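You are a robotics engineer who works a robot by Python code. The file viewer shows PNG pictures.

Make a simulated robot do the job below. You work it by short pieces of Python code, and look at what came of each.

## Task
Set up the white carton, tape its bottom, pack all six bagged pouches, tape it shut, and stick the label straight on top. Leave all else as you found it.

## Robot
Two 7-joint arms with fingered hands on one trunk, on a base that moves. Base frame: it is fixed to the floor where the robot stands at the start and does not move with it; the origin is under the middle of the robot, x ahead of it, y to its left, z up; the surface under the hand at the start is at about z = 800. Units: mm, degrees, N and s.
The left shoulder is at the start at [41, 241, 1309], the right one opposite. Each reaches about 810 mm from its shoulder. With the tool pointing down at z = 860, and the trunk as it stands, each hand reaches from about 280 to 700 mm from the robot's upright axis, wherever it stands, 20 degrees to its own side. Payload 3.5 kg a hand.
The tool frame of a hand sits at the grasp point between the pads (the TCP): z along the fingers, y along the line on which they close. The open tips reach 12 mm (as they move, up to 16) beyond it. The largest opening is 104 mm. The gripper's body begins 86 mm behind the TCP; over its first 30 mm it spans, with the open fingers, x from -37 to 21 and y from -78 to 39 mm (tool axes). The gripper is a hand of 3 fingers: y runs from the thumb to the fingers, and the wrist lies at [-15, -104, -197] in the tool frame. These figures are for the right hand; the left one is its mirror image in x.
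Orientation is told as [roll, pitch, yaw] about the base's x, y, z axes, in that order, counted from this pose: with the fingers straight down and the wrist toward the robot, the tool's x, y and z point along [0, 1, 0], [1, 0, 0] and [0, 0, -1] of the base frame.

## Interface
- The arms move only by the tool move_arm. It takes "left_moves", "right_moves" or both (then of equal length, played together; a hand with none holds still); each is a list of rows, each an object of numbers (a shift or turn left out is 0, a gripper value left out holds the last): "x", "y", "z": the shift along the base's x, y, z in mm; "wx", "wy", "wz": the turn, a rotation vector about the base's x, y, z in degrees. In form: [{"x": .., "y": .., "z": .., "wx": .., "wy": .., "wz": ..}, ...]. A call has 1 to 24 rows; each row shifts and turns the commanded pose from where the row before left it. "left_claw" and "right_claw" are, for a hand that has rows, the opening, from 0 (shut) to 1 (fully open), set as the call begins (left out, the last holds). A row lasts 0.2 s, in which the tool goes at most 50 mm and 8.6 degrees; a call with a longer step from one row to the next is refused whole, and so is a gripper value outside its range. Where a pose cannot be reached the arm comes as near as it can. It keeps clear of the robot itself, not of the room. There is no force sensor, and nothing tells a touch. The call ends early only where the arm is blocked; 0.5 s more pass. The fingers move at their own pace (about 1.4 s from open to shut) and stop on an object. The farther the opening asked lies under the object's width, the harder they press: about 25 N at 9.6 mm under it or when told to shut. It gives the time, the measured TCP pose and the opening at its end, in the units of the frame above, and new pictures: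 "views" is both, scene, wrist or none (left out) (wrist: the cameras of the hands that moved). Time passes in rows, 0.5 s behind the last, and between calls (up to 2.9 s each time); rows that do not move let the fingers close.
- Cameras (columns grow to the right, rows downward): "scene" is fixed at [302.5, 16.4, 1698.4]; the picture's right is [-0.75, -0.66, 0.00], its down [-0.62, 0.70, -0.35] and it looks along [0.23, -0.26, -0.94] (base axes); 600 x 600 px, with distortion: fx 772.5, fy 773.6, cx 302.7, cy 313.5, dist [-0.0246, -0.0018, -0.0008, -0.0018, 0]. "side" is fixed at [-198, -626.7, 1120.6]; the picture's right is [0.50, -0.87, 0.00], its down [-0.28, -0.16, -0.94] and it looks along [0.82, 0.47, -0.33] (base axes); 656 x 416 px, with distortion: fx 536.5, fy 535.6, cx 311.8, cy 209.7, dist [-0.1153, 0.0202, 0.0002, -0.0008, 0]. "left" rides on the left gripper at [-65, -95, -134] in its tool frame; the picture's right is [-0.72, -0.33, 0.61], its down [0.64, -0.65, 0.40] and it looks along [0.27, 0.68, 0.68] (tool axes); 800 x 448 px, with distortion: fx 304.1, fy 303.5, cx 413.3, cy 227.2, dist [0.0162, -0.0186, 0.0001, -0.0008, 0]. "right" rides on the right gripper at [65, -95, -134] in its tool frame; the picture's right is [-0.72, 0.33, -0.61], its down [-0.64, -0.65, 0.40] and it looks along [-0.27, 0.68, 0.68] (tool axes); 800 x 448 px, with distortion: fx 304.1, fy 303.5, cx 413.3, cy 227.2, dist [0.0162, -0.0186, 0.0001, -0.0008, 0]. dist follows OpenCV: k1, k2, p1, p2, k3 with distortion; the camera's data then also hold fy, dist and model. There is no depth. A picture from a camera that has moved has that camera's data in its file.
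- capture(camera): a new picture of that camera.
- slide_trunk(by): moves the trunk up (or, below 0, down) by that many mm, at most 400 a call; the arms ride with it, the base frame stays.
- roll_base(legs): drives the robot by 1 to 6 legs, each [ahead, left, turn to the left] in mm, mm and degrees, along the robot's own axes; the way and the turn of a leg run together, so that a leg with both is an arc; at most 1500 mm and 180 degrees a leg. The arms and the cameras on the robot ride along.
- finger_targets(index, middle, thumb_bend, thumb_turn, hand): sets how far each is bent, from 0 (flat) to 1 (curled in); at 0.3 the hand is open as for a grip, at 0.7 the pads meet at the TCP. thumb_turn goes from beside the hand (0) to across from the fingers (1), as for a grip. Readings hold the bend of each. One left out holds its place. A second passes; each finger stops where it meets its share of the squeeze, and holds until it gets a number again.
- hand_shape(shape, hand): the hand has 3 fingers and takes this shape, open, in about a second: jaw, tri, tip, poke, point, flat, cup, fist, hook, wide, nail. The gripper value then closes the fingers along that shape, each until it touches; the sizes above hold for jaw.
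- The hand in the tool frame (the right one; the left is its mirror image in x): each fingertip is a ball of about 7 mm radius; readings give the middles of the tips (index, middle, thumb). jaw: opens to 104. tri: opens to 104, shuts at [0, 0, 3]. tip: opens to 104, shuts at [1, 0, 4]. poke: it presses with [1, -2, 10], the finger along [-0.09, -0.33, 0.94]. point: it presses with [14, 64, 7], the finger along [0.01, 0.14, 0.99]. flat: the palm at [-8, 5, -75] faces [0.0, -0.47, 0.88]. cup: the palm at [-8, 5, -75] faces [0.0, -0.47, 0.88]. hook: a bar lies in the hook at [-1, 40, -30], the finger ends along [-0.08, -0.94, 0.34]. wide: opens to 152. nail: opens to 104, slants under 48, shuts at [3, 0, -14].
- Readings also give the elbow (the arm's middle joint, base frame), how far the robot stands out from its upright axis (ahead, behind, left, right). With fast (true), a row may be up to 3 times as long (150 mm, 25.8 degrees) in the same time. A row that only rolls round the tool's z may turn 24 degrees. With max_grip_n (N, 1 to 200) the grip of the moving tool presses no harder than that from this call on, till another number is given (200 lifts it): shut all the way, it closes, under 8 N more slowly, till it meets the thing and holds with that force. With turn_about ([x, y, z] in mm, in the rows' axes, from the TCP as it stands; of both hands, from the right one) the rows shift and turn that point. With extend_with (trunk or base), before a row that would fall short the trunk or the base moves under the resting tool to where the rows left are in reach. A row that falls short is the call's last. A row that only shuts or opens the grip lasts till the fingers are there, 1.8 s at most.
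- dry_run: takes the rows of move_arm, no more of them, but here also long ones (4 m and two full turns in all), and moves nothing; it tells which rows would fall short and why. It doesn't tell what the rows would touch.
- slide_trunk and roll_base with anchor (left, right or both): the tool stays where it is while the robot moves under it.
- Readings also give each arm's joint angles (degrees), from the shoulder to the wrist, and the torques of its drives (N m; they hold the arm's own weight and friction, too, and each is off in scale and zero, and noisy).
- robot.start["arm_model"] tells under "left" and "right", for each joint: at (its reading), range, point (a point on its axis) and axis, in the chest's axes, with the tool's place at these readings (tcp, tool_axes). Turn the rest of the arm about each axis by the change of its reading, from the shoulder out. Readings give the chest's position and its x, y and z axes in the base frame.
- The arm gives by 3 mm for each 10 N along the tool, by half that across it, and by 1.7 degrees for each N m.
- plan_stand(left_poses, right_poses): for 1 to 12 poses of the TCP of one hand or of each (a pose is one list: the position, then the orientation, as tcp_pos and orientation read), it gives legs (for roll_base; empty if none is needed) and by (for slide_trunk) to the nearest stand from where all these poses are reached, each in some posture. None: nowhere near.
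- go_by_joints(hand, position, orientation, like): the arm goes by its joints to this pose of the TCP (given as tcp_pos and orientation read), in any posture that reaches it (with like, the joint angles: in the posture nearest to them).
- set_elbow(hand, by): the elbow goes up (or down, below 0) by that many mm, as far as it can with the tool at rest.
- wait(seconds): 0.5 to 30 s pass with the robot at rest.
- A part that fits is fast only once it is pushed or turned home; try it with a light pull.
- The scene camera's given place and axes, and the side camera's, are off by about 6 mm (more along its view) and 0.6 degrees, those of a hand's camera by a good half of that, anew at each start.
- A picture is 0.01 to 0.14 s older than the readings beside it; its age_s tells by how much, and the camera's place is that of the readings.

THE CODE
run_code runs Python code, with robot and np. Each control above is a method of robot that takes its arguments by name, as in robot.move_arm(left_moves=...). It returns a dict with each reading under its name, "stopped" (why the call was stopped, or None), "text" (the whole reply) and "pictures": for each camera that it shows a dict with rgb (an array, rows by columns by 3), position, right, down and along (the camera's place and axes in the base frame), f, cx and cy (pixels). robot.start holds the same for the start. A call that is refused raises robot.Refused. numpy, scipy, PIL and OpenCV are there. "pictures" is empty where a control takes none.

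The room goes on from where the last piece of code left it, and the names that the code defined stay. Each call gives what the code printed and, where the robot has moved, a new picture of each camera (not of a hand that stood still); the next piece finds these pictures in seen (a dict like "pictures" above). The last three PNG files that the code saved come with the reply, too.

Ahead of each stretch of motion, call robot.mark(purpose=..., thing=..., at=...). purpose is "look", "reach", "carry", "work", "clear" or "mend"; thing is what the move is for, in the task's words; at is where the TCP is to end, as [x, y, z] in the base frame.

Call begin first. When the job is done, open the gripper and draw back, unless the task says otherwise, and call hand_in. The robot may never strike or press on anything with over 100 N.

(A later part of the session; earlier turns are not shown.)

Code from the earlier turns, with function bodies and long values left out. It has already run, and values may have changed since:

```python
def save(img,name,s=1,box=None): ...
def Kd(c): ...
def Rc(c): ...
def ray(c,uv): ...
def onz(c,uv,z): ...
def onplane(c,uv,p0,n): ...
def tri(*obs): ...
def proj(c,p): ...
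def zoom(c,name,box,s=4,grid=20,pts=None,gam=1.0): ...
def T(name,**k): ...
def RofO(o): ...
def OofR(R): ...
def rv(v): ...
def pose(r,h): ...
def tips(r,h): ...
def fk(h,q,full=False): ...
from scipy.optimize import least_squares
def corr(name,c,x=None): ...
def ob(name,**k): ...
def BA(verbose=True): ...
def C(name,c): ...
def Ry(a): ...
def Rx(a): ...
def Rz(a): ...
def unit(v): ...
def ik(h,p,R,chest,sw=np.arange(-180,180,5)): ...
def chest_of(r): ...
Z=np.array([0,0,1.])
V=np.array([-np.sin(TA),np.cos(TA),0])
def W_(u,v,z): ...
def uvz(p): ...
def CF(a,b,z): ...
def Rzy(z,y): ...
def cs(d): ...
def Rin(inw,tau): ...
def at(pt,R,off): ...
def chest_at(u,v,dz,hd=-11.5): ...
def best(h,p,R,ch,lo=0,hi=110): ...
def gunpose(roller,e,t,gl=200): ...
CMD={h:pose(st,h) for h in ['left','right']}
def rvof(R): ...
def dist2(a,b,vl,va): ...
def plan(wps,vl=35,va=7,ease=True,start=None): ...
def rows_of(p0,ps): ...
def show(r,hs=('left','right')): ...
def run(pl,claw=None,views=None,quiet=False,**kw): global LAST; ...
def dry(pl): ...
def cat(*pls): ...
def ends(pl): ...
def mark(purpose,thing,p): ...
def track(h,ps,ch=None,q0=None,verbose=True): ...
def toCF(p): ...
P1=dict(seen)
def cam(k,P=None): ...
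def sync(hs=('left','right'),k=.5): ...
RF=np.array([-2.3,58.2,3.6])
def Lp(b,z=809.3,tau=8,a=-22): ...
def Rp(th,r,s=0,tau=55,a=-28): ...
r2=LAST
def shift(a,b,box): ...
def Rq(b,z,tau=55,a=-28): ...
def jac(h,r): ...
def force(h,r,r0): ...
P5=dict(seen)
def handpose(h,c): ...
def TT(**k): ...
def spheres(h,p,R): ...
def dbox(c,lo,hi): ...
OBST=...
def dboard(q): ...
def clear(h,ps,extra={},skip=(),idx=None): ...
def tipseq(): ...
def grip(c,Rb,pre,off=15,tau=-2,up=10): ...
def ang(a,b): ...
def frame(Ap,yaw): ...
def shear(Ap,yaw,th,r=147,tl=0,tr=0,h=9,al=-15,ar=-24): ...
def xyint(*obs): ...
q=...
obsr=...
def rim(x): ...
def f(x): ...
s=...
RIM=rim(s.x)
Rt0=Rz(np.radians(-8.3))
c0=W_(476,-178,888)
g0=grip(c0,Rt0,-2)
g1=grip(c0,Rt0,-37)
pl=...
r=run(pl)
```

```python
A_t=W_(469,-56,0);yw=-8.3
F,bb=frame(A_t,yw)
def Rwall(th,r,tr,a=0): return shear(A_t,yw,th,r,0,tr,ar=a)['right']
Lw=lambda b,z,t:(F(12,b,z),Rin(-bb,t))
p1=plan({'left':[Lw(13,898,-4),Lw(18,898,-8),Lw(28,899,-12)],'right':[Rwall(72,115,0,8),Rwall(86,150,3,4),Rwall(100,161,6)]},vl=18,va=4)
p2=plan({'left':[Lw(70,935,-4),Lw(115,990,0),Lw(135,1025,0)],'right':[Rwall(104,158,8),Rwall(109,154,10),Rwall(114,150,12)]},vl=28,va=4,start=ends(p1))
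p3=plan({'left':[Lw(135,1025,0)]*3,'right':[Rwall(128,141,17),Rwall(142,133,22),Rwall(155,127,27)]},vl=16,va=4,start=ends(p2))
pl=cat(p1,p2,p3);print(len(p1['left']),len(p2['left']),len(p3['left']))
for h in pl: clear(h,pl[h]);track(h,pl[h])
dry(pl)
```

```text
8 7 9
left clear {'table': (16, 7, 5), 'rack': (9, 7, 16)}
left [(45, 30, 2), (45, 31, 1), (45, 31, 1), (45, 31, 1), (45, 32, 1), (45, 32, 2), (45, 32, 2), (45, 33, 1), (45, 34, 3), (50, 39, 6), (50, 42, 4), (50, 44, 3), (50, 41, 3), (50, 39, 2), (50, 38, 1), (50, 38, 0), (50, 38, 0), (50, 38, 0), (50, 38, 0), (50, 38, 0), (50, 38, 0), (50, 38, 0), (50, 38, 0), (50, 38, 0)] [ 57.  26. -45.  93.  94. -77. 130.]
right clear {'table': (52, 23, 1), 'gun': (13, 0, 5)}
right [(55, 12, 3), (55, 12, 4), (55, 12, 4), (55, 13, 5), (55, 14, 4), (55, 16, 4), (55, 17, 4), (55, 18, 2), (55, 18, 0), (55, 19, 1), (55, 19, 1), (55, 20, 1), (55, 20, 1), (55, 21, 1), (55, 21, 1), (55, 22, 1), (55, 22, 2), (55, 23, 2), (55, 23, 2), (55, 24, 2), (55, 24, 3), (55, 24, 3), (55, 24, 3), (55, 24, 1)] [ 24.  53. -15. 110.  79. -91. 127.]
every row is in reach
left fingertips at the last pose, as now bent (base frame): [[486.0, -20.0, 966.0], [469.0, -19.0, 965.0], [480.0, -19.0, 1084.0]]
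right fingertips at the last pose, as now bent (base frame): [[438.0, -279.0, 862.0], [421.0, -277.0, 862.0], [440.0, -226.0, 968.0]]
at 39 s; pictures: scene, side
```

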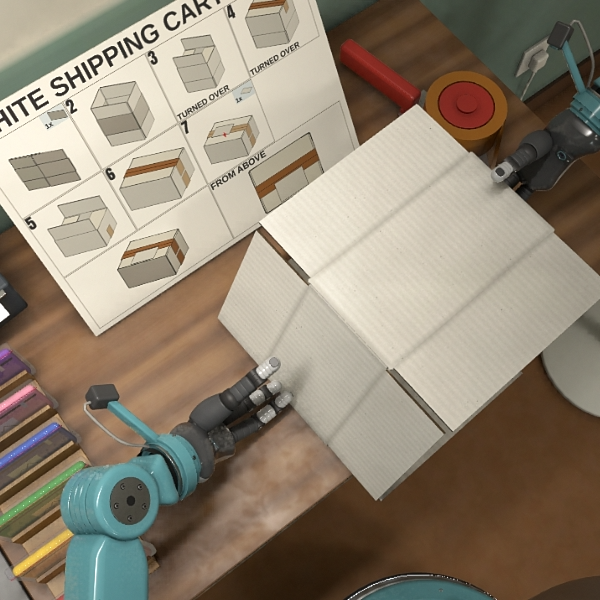

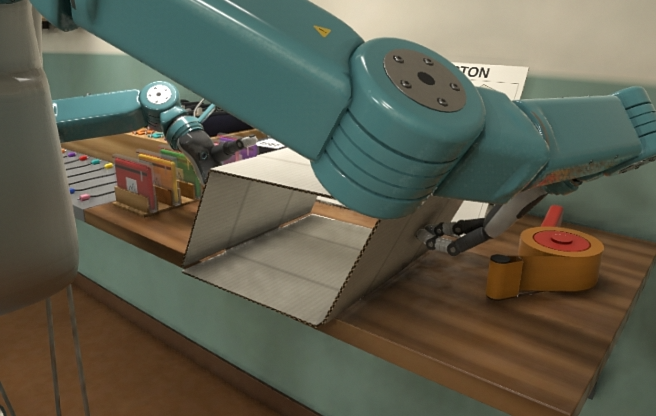

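```python
mark('mend','white carton: over-bend its corner creases further',pl['right'][-1][0])
r=run(pl);print(uvz(tips(r,'right')),r['right_joint torques'])
```

```text
left uvz [ 472.5   80.2 1023.5] xyz [ 479.   -15.6 1023.5] err [-0.8  0.9 -1.5] [-0.1 -0.3  0.1] gap 97.3 q [55, 25, -43, 93, 92, -78, 130]
right uvz [ 478.8 -163.2  919.1] xyz [ 436.6 -255.4  919.1] err [1.5 0.2 3.7] [ 0.3 -0.6 -0.2] gap 101.8 q [25, 55, -17, 110, 81, -88, 128]
[[ 486.6 -186.   865.9]
 [ 469.9 -187.3  865.3]
 [ 477.  -135.3  981.2]] [3.1, 5.79, 1.23, 0.93, -0.64, -0.56, 0.05]
at 45 s; pictures: scene, right, left, side
```

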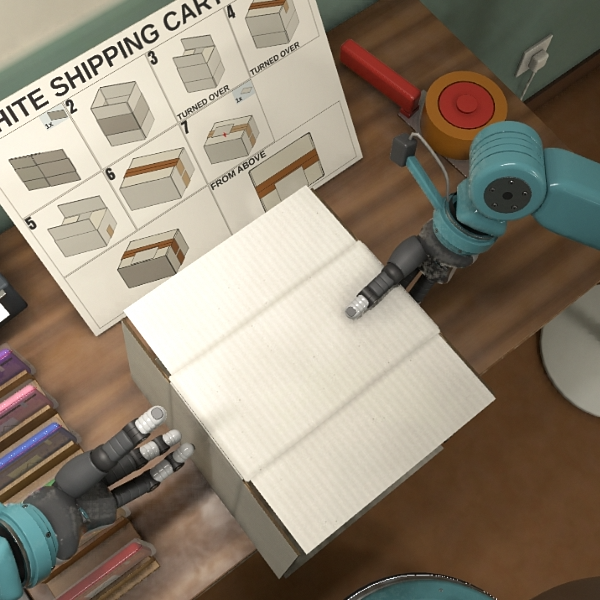

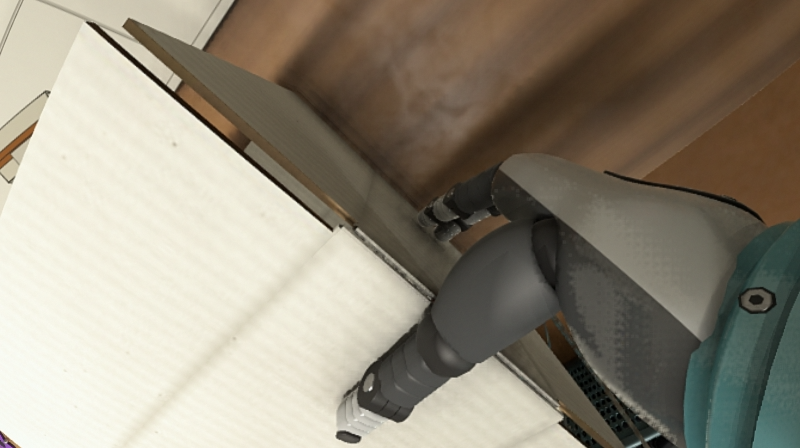

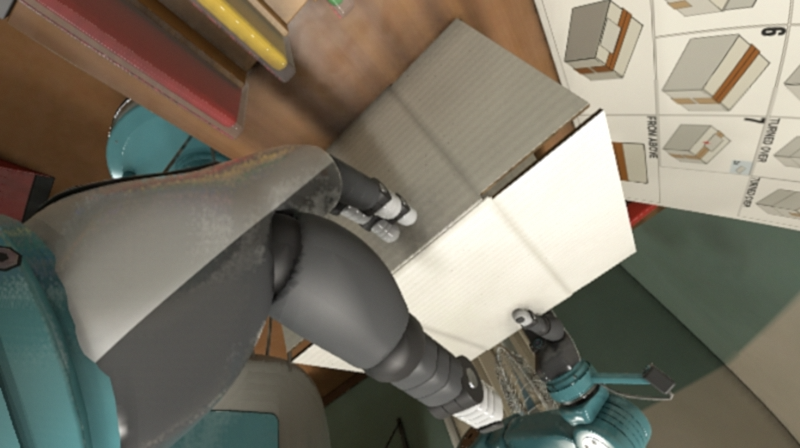

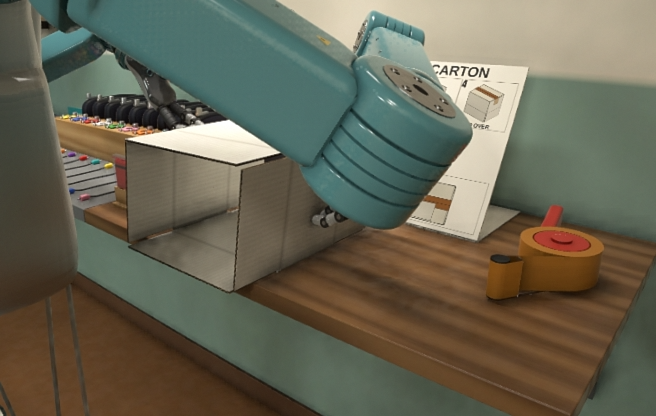

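```python
P8=dict(seen)
q=[TT(scene=(495,399),side=(237,165)),TT(scene=(310,551),side=(125.5,139)),TT(scene=(305,184),right=(88,21),left=(636,251)),TT(scene=(124,310),left=(604,109)),TT(scene=(283,578),side=(129,246)),TT(scene=(443,450),side=(230,291))]
print(ang(q[1]-q[4],q[5]-q[4]),uvz(onz(cam('left'),(458,18),806)),force('right',r,r2))
zoom(cam('side'),'a.png',(100,100,400,310),4.5,grid=20,gam=.85,pts=np.array(q))
zoom(cam('scene'),'b.png',(100,170,520,600),2.8,grid=20,pts=np.array(q))
```

```text
[ 278.  -252.1  972.3] cf [-179.5 -221.5  972.3] uvz [ 322.7 -191.6  972.3] [0.8 0.8]
[318.2 -25.  975.3] cf [-156.9    8.   975.3] uvz [316.8  39.  975.3] [0.3 0.3]
[ 571.1 -304.7  975.6] cf [ 116.8 -251.5  975.6] uvz [ 620.4 -184.7  975.6] [0.9 1.3 0.9]
[612.3 -74.9 975.8] cf [140.2 -19.2 975.8] uvz [614.9  48.7 975.8] [0.7 0.7]
[326.3   6.2 801.5] cf [-151.2   39.7  801.5] uvz [318.5  71.1 801.5] [0.5 0.5]
[ 282.5 -225.1  802.2] cf [-177.2 -194.2  802.2] uvz [ 321.7 -164.2  802.2] [2.1 2.1]
79.3662145647385 [611.8  78.4 806. ] [-0.3 -4.9 -9.2]
at 45 s; pictures: a.png, b.png
```

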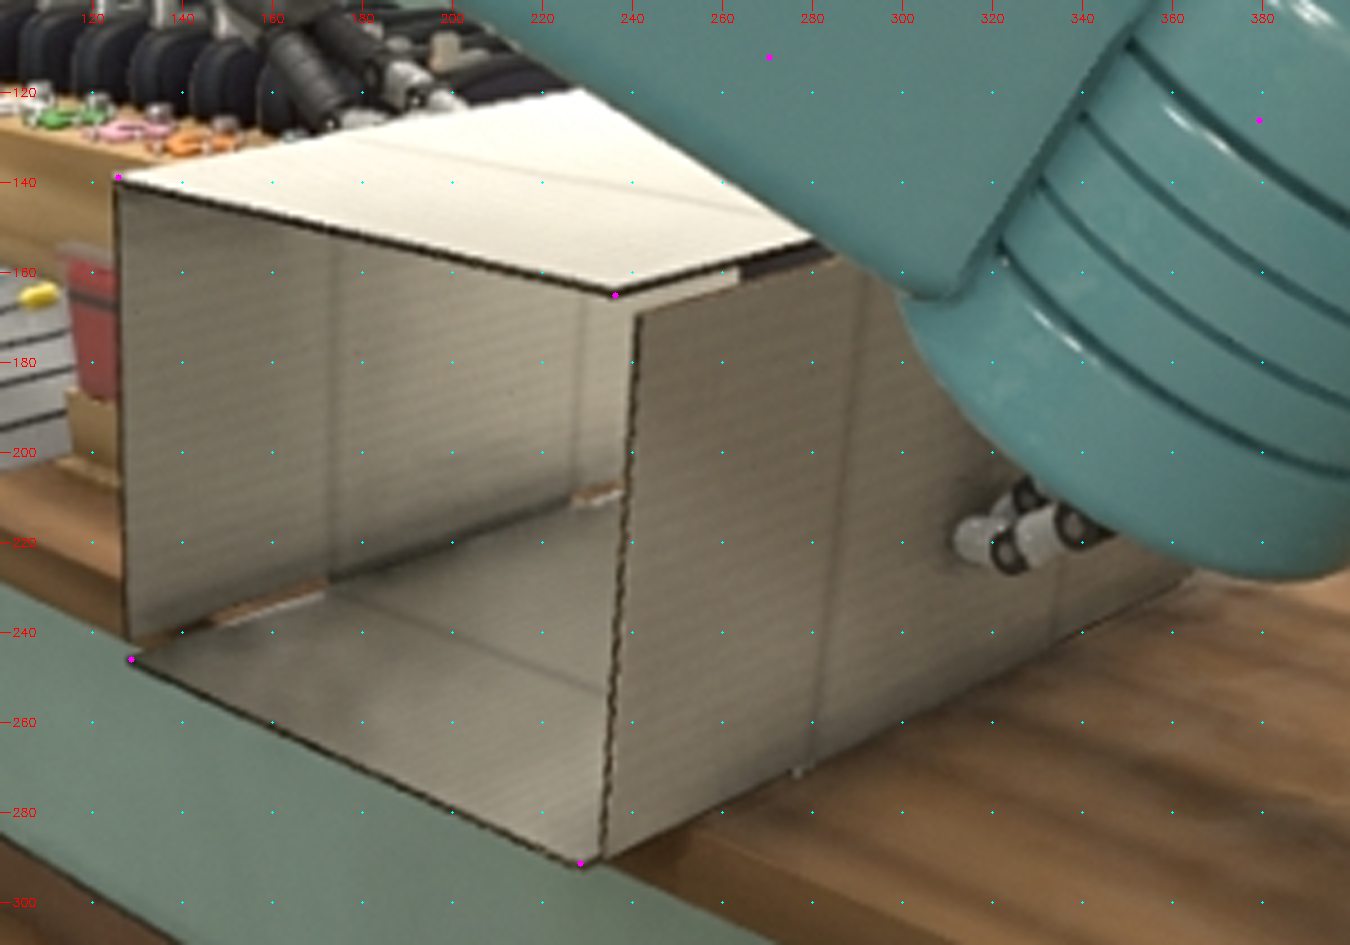

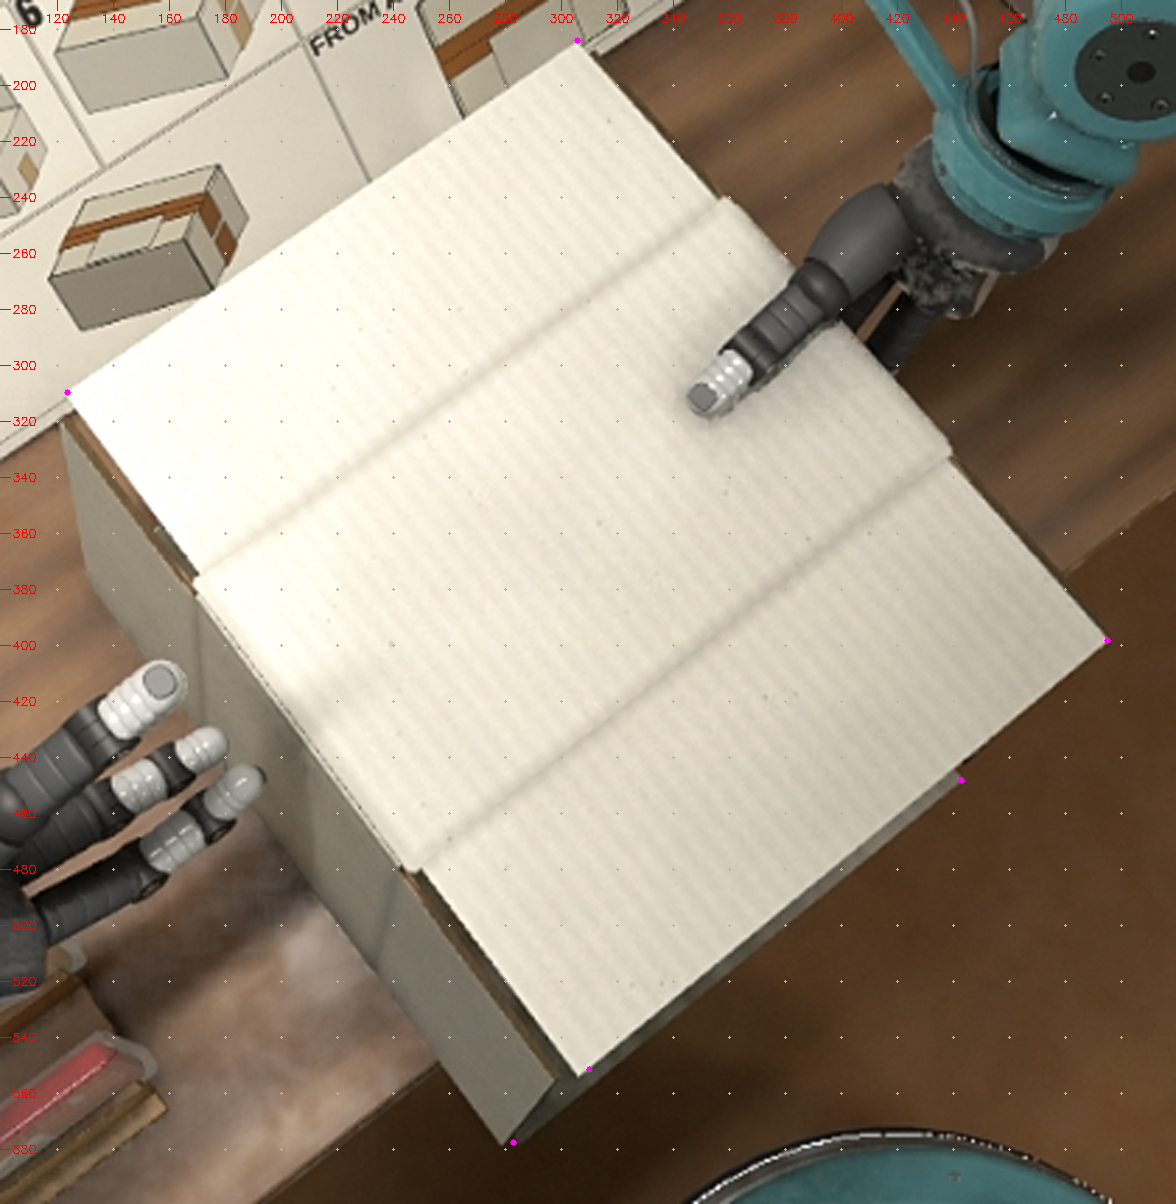

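```python
yw=-10.5
def FF(Av,u=468): return frame(W_(u,Av,0),yw)
def Lf(Av,th,h,tau,pre=0,a=14):
    F,bb=FF(Av);c,s=cs(th);return at(F(a,(8.3-pre-h*c)/s,801+h),Rin(-bb,tau),(2.5,58.5,3.6))
def Rf(Av,th,h,tau,pre=0,a=9):
    F,bb=FF(Av);c,s=cs(th);return at(F(a,-243-(8.3-pre+h*c)/s,801+h),Rin(bb,tau),RF)
print(uvz(CMD['right'][0]),uvz(Rf(78,80,61,27)[0]))
R_0=CMD['right']
sh=lambda d,dz=0:(R_0[0]-V*d+Z*dz,R_0[1])
p1=plan({'left':[Lf(78,80,125,0,-9),Lf(78,80,96,0,-2),Lf(40,80,88,0,1),Lf(0,80,62,0,1)],'right':[sh(0,1.5),sh(0,2.5),sh(37,2.5),sh(76,2.5)]},vl=18,va=5)
p2=plan({'left':[Lf(-25,84,38,-1,1),Lf(-50,90,25,-2,4)],'right':[Rf(-25,84,95,10,1,11),Rf(-50,90,112,-6,5,14)]},vl=14,va=5,start=ends(p1))
pl=cat(p1,p2);print(len(p1['left']),len(p2['left']))
for h in pl: clear(h,pl[h]);track(h,pl[h])
mark('mend','white carton: push it back and square it',pl['left'][-1][0])
r=run(pl);print(uvz(tips(r,'left')),uvz(tips(r,'right')))
```

```text
[ 477.3 -163.8  915.4] [ 483.5 -160.7  915.5]
10 9
left clear {'table': (7, 18, 5), 'rack': (15, 4, 7)}
left [(45, 34, 2), (45, 34, 3), (45, 35, 3), (45, 36, 2), (45, 37, 1), (45, 39, 1), (45, 39, 1), (45, 37, 1), (45, 35, 1), (45, 35, 1), (45, 34, 0), (45, 34, 1), (45, 33, 1), (45, 33, 1), (45, 32, 1), (45, 31, 1), (45, 30, 1), (45, 29, 1), (45, 29, 0)] [ 50.   6. -55.  68.  86. -63. 113.]
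right clear {'table': (52, 0, 1), 'gun': (56, 18, 7)}
right [(60, 28, 2), (60, 28, 0), (60, 28, 0), (60, 28, 0), (60, 28, 0), (60, 27, 3), (60, 26, 3), (60, 25, 3), (60, 25, 2), (60, 24, 1), (60, 25, 2), (60, 25, 4), (60, 25, 4), (60, 25, 4), (60, 25, 4), (60, 24, 4), (60, 23, 4), (60, 22, 4), (60, 21, 2)] [ 11.  61.   4.  76. 119. -94.  88.]
left uvz [487.4 -37.1 895.7] xyz [ 470.2 -133.5  895.7] err [ 3.5  2.  11.4] [ 0.3 -0.3  0.1] gap 99.8 q [50, 6, -52, 70, 84, -65, 115]
right uvz [ 487.1 -306.7  968.5] xyz [ 416.2 -397.7  968.5] err [-1.8 -0.8 -2. ] [-0.4 -0.2 -0.2] gap 97.0 q [11, 59, 7, 76, 116, -95, 89]
[[493.8 -42.7 842. ]
 [475.4 -45.7 845.3]
 [486.7 -37.6 955.2]] [[ 492.7 -298.3  906.3]
 [ 475.6 -298.   906.1]
 [ 486.8 -310.5 1029. ]]
at 50 s; pictures: scene, right, left, side
```

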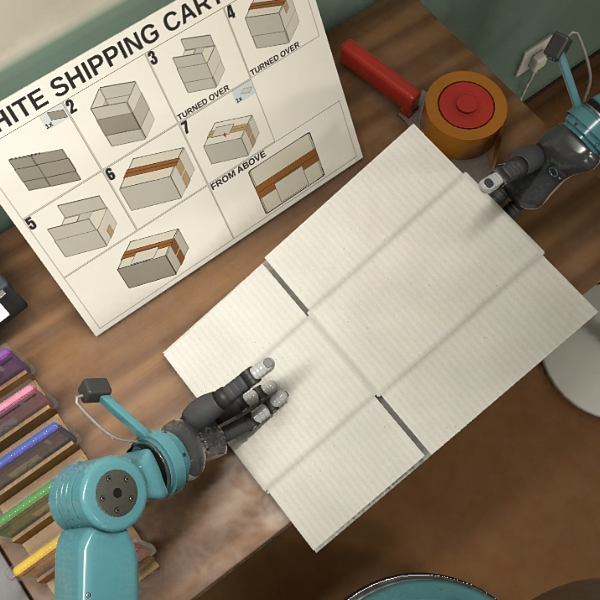

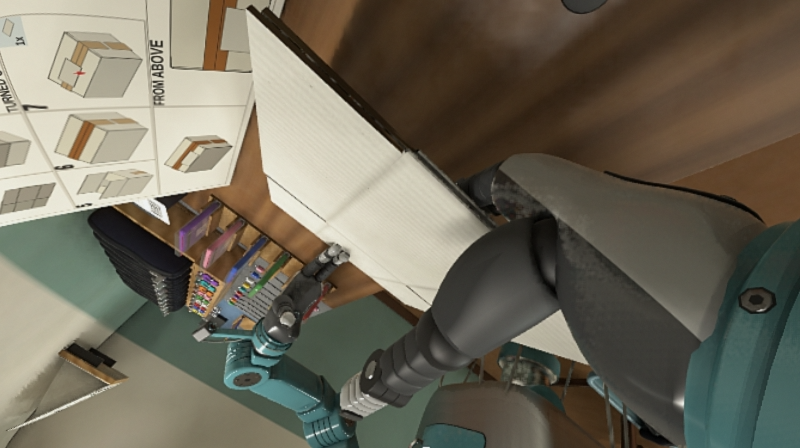

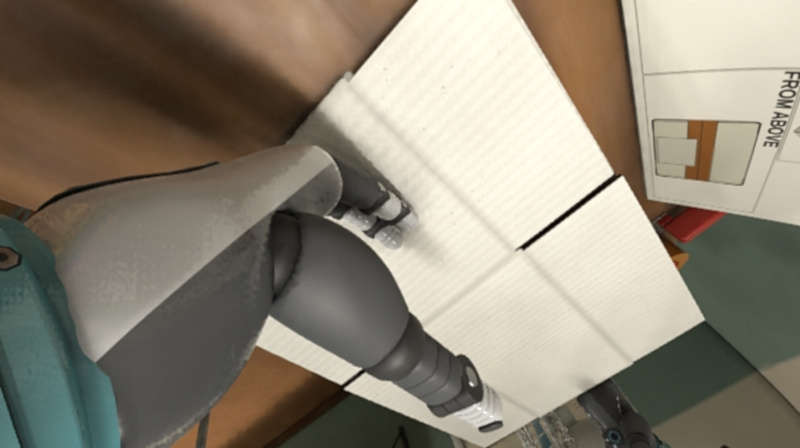

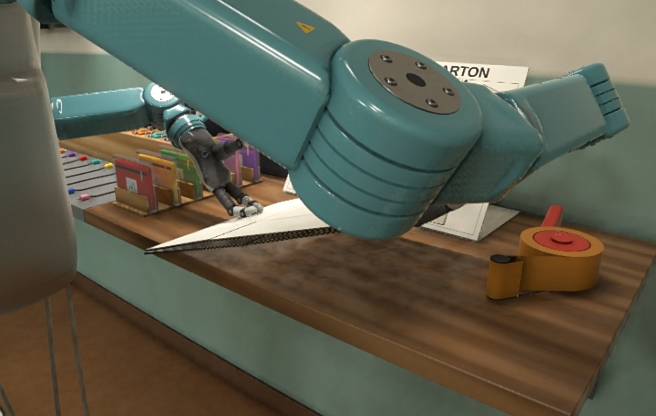

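```python
p=CMD['left']
pl=plan({'left':[(p[0]+Z*30+V*8,p[1]),(p[0]+Z*75+V*95,p[1])]},vl=20)
clear('left',pl['left'])
mark('mend','white carton: take the left hand off the collapsed tube',pl['left'][-1][0])
r=run(pl);print(uvz(tips(r,'left')),uvz(tips(r,'right')))
```

```text
left clear {'table': (17, 0, 5), 'rack': (26, 7, 9)}
left uvz [484.7  56.  960.6] xyz [486.1 -41.7 960.6] err [0.5 0.7 1.3] [ 0.1 -0.  -0.1] gap 99.1 q [52, 20, -46, 82, 92, -74, 119]
[[ 490.8   51.7  902.9]
 [ 473.8   50.4  901.5]
 [ 484.2   55.7 1020.1]] [[ 494.5 -295.6  922.3]
 [ 476.9 -295.3  910.8]
 [ 489.2 -309.7 1028.8]]
at 52 s; pictures: scene, left, side
```

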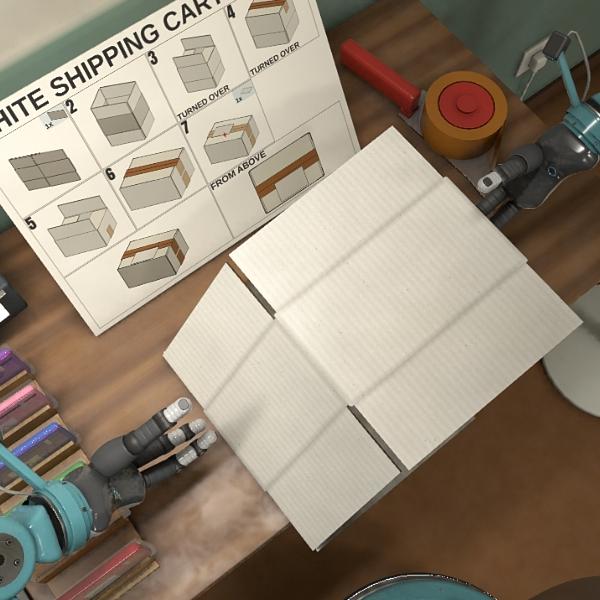

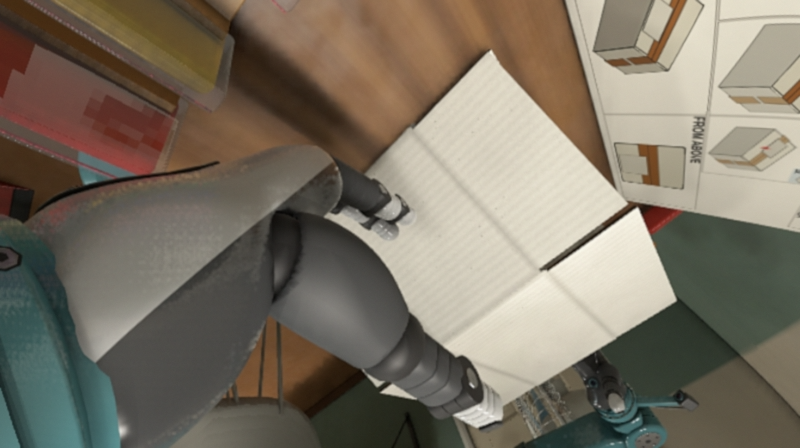

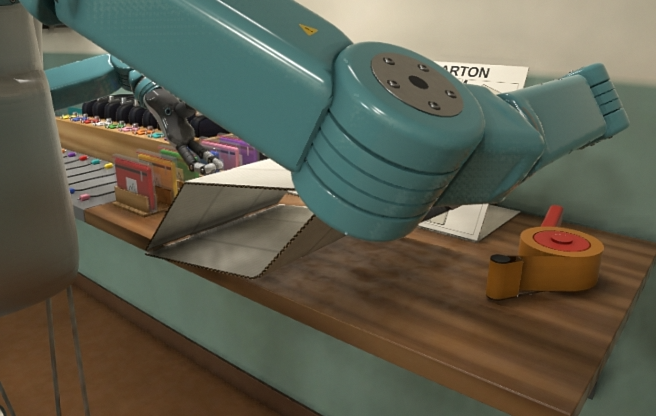

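```python
P9=dict(seen)
zoom(cam('side'),'a.png',(120,150,400,300),5,grid=20,gam=.85)
zoom(cam('scene'),'b.png',(150,110,600,560),2.7,grid=20,pts=tips(r,'right'))
```

```text
at 52 s; pictures: a.png, b.png
```

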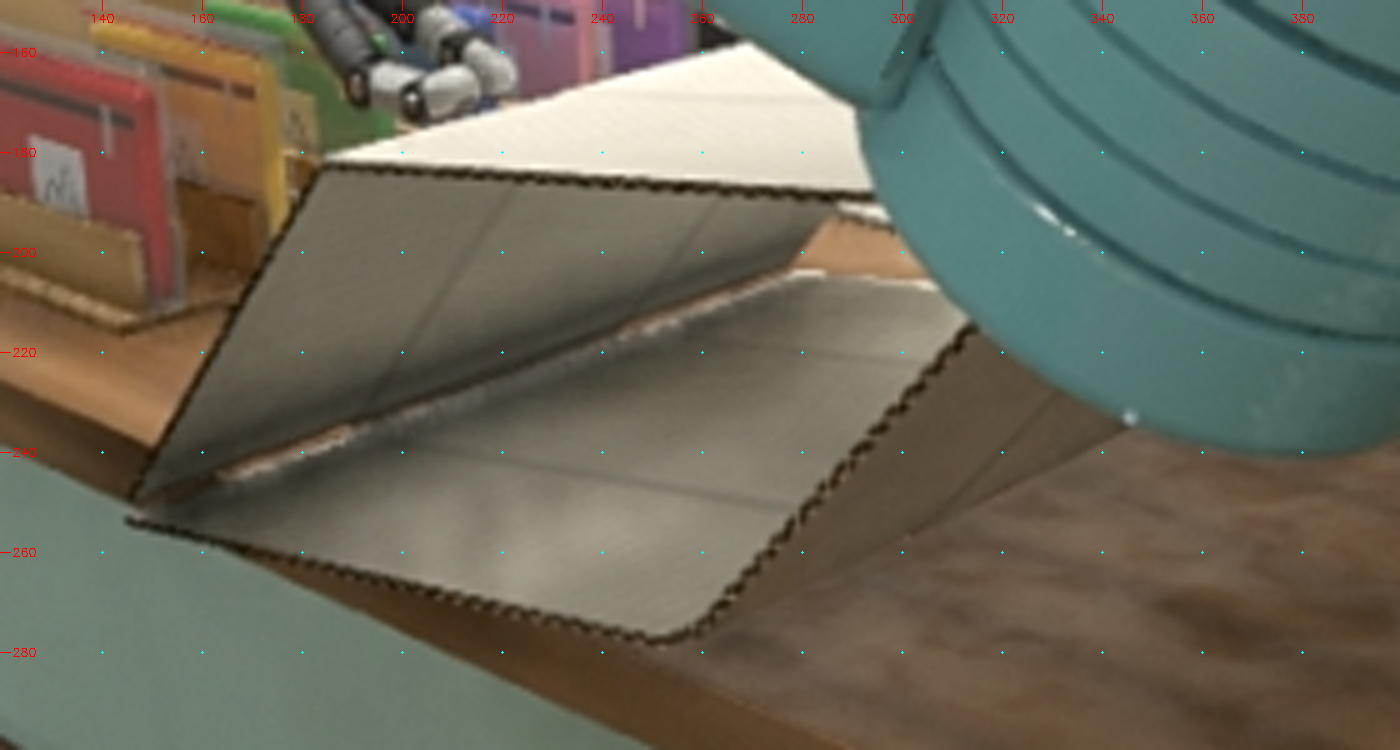

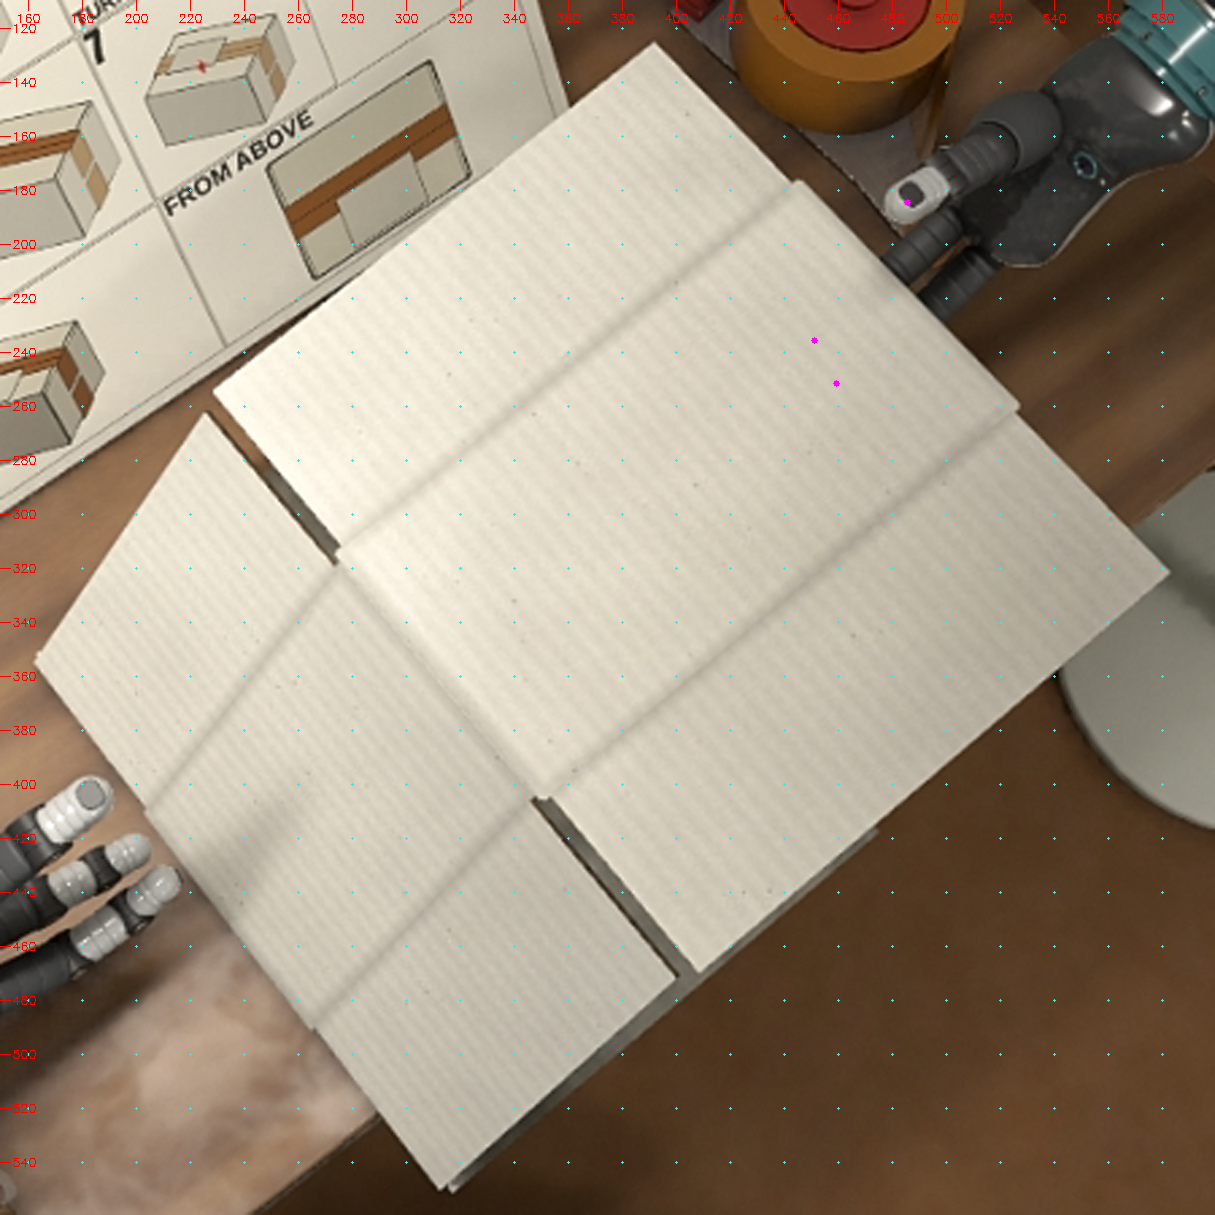

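```python
q=[TT(scene=(317,551),side=(145,253.5)),TT(scene=(474.5,417),side=(253,278)),TT(scene=(407.5,470),side=(185,181.5)),TT(scene=(162.5,355),left=(491,50)),TT(scene=(392,125),left=(675,300))]
print(ang(q[2]-q[0],q[1]-q[0]))
```

```text
[316.7 -40.1 802.4] cf [-157.2   -7.1  802.4] uvz [318.3  23.9 802.4] [0. 0.]
[ 277.8 -268.9  834. ] cf [-178.4 -238.3  834. ] uvz [ 325.9 -208.1  834. ] [0.3 0.3]
[ 298.7 -150.   933.9] cf [-166.7 -118.2  933.9] uvz [322.6 -87.5 933.9] [0.9 0.9]
[608.  -86.9 809.5] cf [136.8 -31.5 809.5] uvz [613.1  36.1 809.5] [2. 2.]
[ 552.3 -429.1  968. ] cf [ 107.5 -377.   968. ] uvz [ 626.7 -310.4  968. ] [0.2 0.2]
41.96812221426839
at 52 s; pictures: none, as the robot has not moved
```

```python
yw=-10.0
def Lf(Av,th,h,tau,pre=0,a=30):
    F,bb=FF(Av);c,s=cs(th);return at(F(a,(8.3-pre-h*c)/s,801+h),Rin(-bb,tau),(2.5,58.5,3.6))
R_0=CMD['right'];print(uvz(R_0[0]),uvz(Rf(-50,90,116,0,1,14)[0]))
p1=plan({'left':[Lf(33,50,55,15,-32),Lf(33,50,23,20,-5)],'right':[R_0,R_0]},vl=20,va=5)
p2=plan({'left':[Lf(10,62,23,16),Lf(-20,76,23,7),Lf(-45,87,23,0),Lf(-50,90,23,-1,1)],'right':[Rf(-50,90,114,t,k,14) for t,k in [(-5,3),(-3,2),(-1,1),(0,1)]]},vl=10,va=4,start=ends(p1))
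pl=cat(p1,p2);print(len(p1['left']),len(p2['left']))
for h in pl: clear(h,pl[h])
```

```text
[ 488.8 -305.6  970.5] [ 490.9 -303.4  975.2]
7 8
left clear {'table': (6, 14, 5), 'rack': (26, 0, 9)}
right clear {'gun': (56, 0, 7)}
at 52 s; pictures: none, as the robot has not moved
```

```python
mark('mend','white carton: square it again between both hands',pl['left'][-1][0])
r=run(pl);print(uvz(tips(r,'left')),uvz(tips(r,'right')))
```

```text
left uvz [501.3 -34.9 881.1] xyz [ 484.3 -134.1  881.1] err [ 1.6  2.1 -1.3] [ 0.4 -0.2  0. ] gap 99.2 q [51, 4, -52, 64, 83, -65, 112]
right uvz [ 490.7 -304.   972.7] xyz [ 420.2 -395.7  972.7] err [-0.4 -0.5 -0.5] [-0.3 -0.1 -0.1] gap 98.2 q [11, 62, 6, 81, 113, -94, 93]
[[507.6 -37.8 823.3]
 [490.7 -39.9 819.6]
 [500.6 -35.2 942.3]] [[ 496.6 -300.8  914.8]
 [ 479.4 -300.4  913.2]
 [ 491.6 -301.8 1032. ]]
at 56 s; pictures: scene, right, left, side
```

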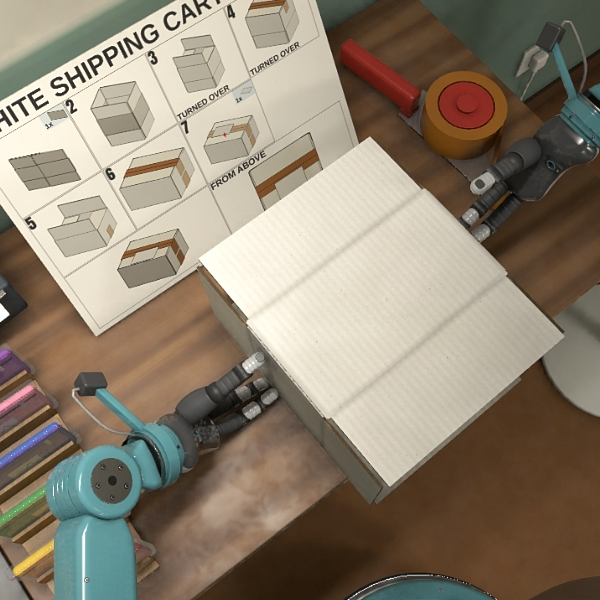

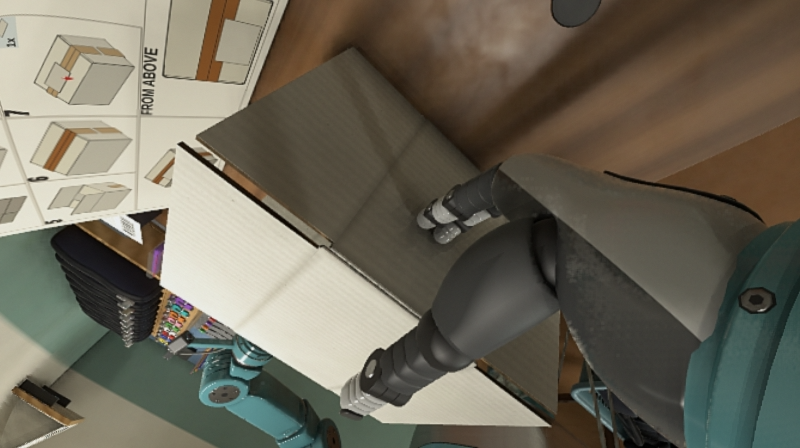

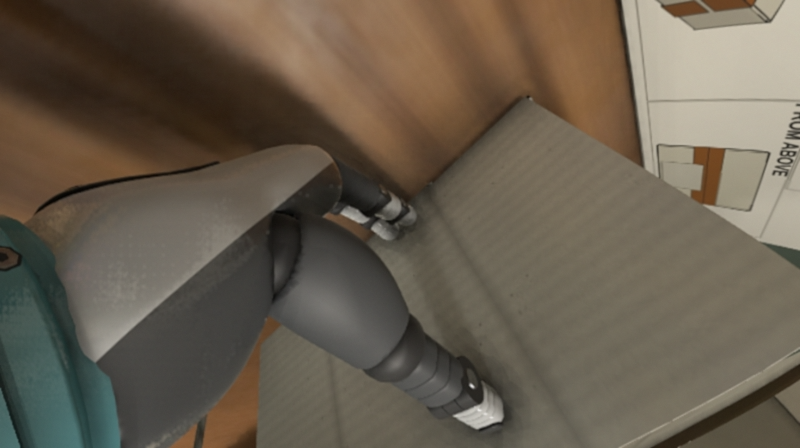

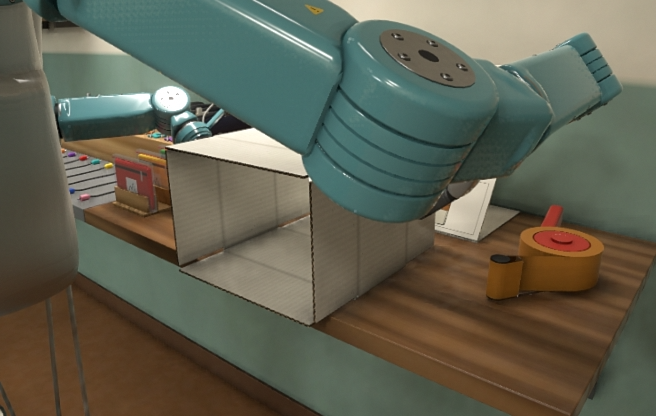

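```python
P10=dict(seen)
zoom(cam('scene'),'b.png',(180,120,580,520),3,grid=20)
S_=cam('scene')
q=np.array([onz(S_,uv,975.5) for uv in [(560,340),(390,489),(368,136),(199,259.5)]]);print(uvz(q))
ctop=q.mean(0);ax=unit((q[2]+q[3]-q[0]-q[1])*[1,1,0]);yw=np.degrees(np.arctan2(ax[1],ax[0]));print(uvz(ctop),yw)
c0=np.array([ctop[0],ctop[1],888]);Rb0=Rz(np.radians(yw))
for h in ['left','right']: print(h,(tips(r,h)-c0)@Rb0)
G={h:(Rb0.T@(CMD[h][0]-c0)+np.array([0,-sg*5.5,0]),Rb0.T@CMD[h][1]) for h,sg in (('left',1),('right',-1))}
def held(c,Rb,G): return {h:(c+Rb@G[h][0],Rb@G[h][1]) for h in G}
c1=W_(497,-165,801+149)
sq=[held(c0,Rb0,G)]
for ph in [4,15,30,45,60,75,90]:
    f=ph/90;c,s=cs(ph);Rb=Rz(np.radians(yw+(-11.5-yw)*f))@Ry(-np.radians(ph))
    cc=c0*(1-f)+c1*f;cc[2]=801+149*s+87*c+(14 if ph<90 else 10);sq.append(held(cc,Rb,G))
sq.append(held(c1,Rb,G))
p1=plan({h:[sq[0][h]] for h in G},vl=2.5)
p2=plan({h:[s[h] for s in sq[1:-1]] for h in G},vl=18,va=5,start=ends(p1))
p3=plan({h:[sq[-1][h]] for h in G},vl=4,start=ends(p2))
pl=cat(p1,p2,p3);print(len(pl['left']))
for h in pl: clear(h,pl[h]);track(h,pl[h])
dry(pl)
```

```text
[[ 327.8 -282.7  975.5]
 [ 316.5  -54.   975.5]
 [ 627.8 -276.   975.5]
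 [ 615.4  -43.1  975.5]]
[ 471.9 -163.9  975.5] -9.81877703856195
left [[ 39.4 125.1 -64.7]
 [ 22.5 123.5 -68.4]
 [ 32.5 127.8  54.3]]
right [[  20.7 -137.5   26.8]
 [   3.5 -136.7   25.2]
 [  15.7 -138.3  144. ]]
26
left clear {'table': (6, 2, 5), 'rack': (17, 25, 16)}
left [(40, 25, 1), (40, 25, 0), (40, 25, 0), (40, 26, 2), (40, 27, 3), (40, 28, 4), (40, 28, 3), (40, 29, 3), (40, 30, 2), (40, 31, 2), (40, 31, 2), (40, 32, 2), (40, 32, 2), (40, 33, 2), (40, 33, 3), (40, 33, 3), (40, 34, 4), (40, 34, 5), (40, 34, 6), (40, 34, 7), (40, 34, 11), (40, 34, 16), (35, 32, 10), (35, 32, 1), (35, 32, 1), (35, 32, 1)] [ 36.   9. -49.  86.  92. -20.  26.]
right clear {'fan': (49, 11, 16)}
right [(60, 22, 1), (60, 22, 0), (60, 22, 0), (60, 23, 2), (60, 24, 4), (60, 27, 6), (55, 26, 7), (50, 25, 5), (45, 24, 4), (45, 27, 3), (45, 29, 3), (45, 32, 4), (45, 34, 4), (45, 33, 5), (45, 32, 5), (45, 31, 6), (45, 32, 6), (45, 32, 7), (40, 34, 5), (35, 36, 6), (30, 36, 6), (25, 33, 7), (25, 33, 4), (25, 32, 0), (25, 32, 0), (25, 32, 0)] [-11.  19.  47.  98. 115. -82.   8.]
every row is in reach
left fingertips at the last pose, as now bent (base frame): [[540.0, -160.0, 987.0], [543.0, -161.0, 970.0], [425.0, -132.0, 981.0]]
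right fingertips at the last pose, as now bent (base frame): [[402.0, -383.0, 972.0], [403.0, -382.0, 955.0], [287.0, -361.0, 966.0]]
at 56 s; pictures: scene, side, b.png
```

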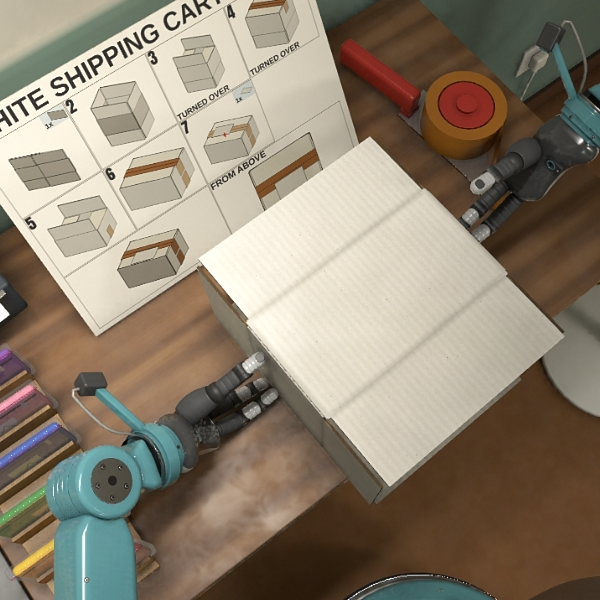

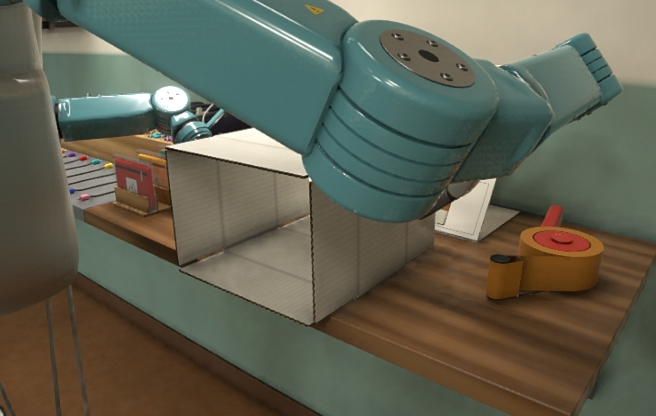

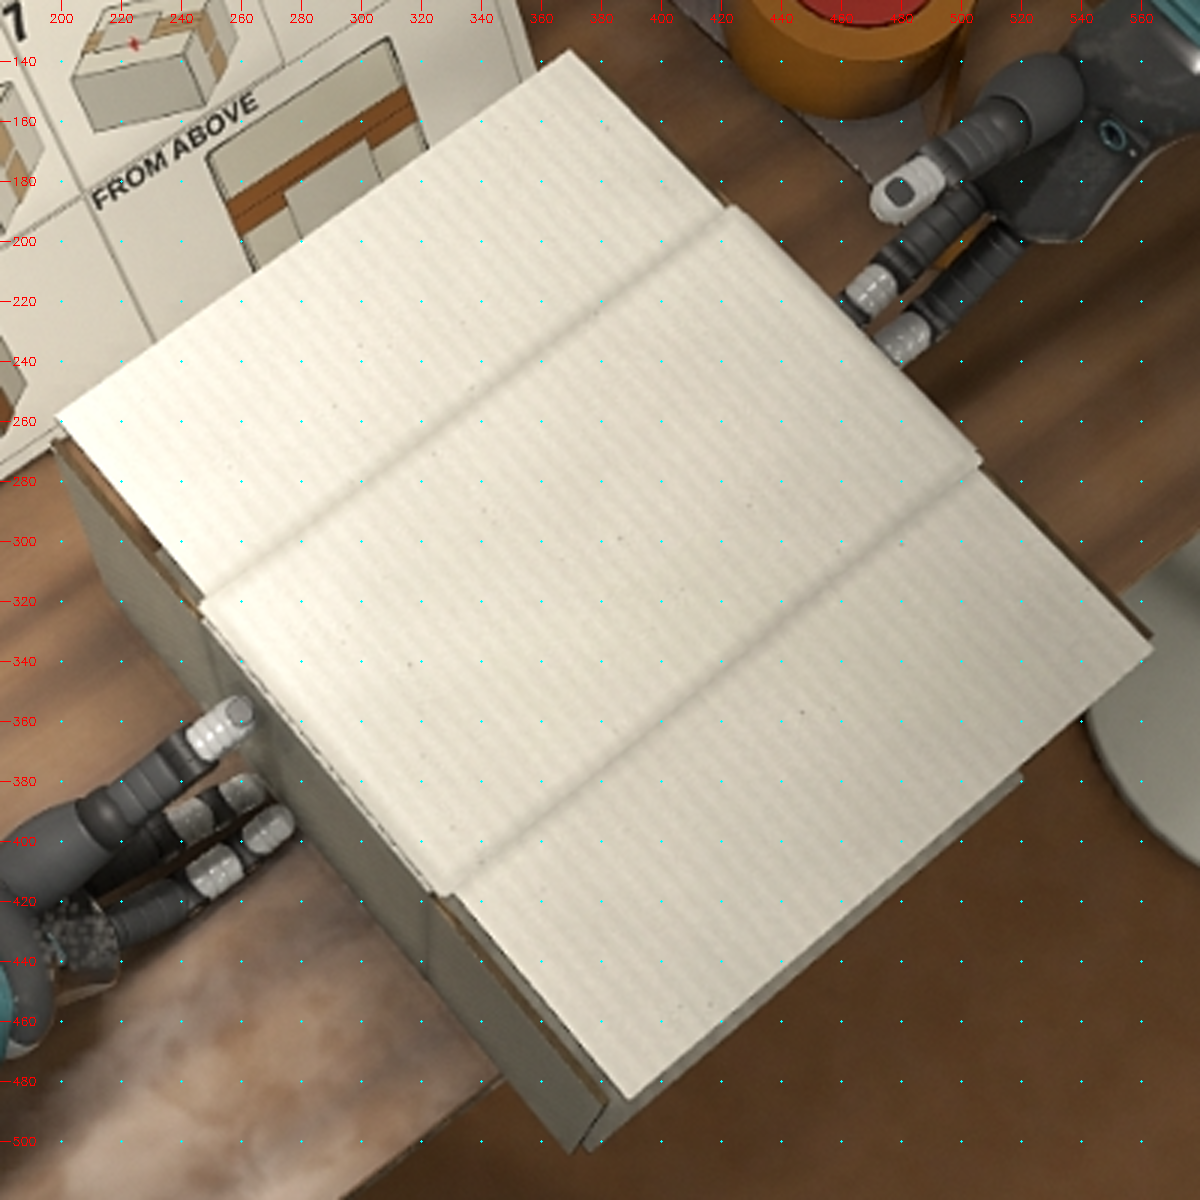

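```python
mark('carry','white carton: stand the tube on its flaps',p3['left'][-1][0])
r=run(cat(p1,p2));print(uvz(tips(r,'left')),uvz(tips(r,'right')))
```

```text
left uvz [504.5 -37.9 990.8] xyz [ 486.8 -137.7  990.8] err [ 3.2  6.3 -1.2] [-0.1 -0.1  0.3] gap 95.1 q [61, 21, -85, 87, 72, 10, 75]
right uvz [ 413.8 -303.8  974.9] xyz [ 344.9 -380.2  974.9] err [ 1.1 -4.7 -0.1] [-0.3  0.5 -1.6] gap 99.0 q [-8, 16, 51, 100, 111, -84, 12]
[[562.2 -41.1 997. ]
 [562.  -41.9 979.9]
 [446.2 -38.  990.4]] [[ 472.1 -301.7  980.8]
 [ 473.3 -301.4  963.2]
 [ 354.6 -300.2  976.4]]
at 62 s; pictures: scene, right, left, side
```

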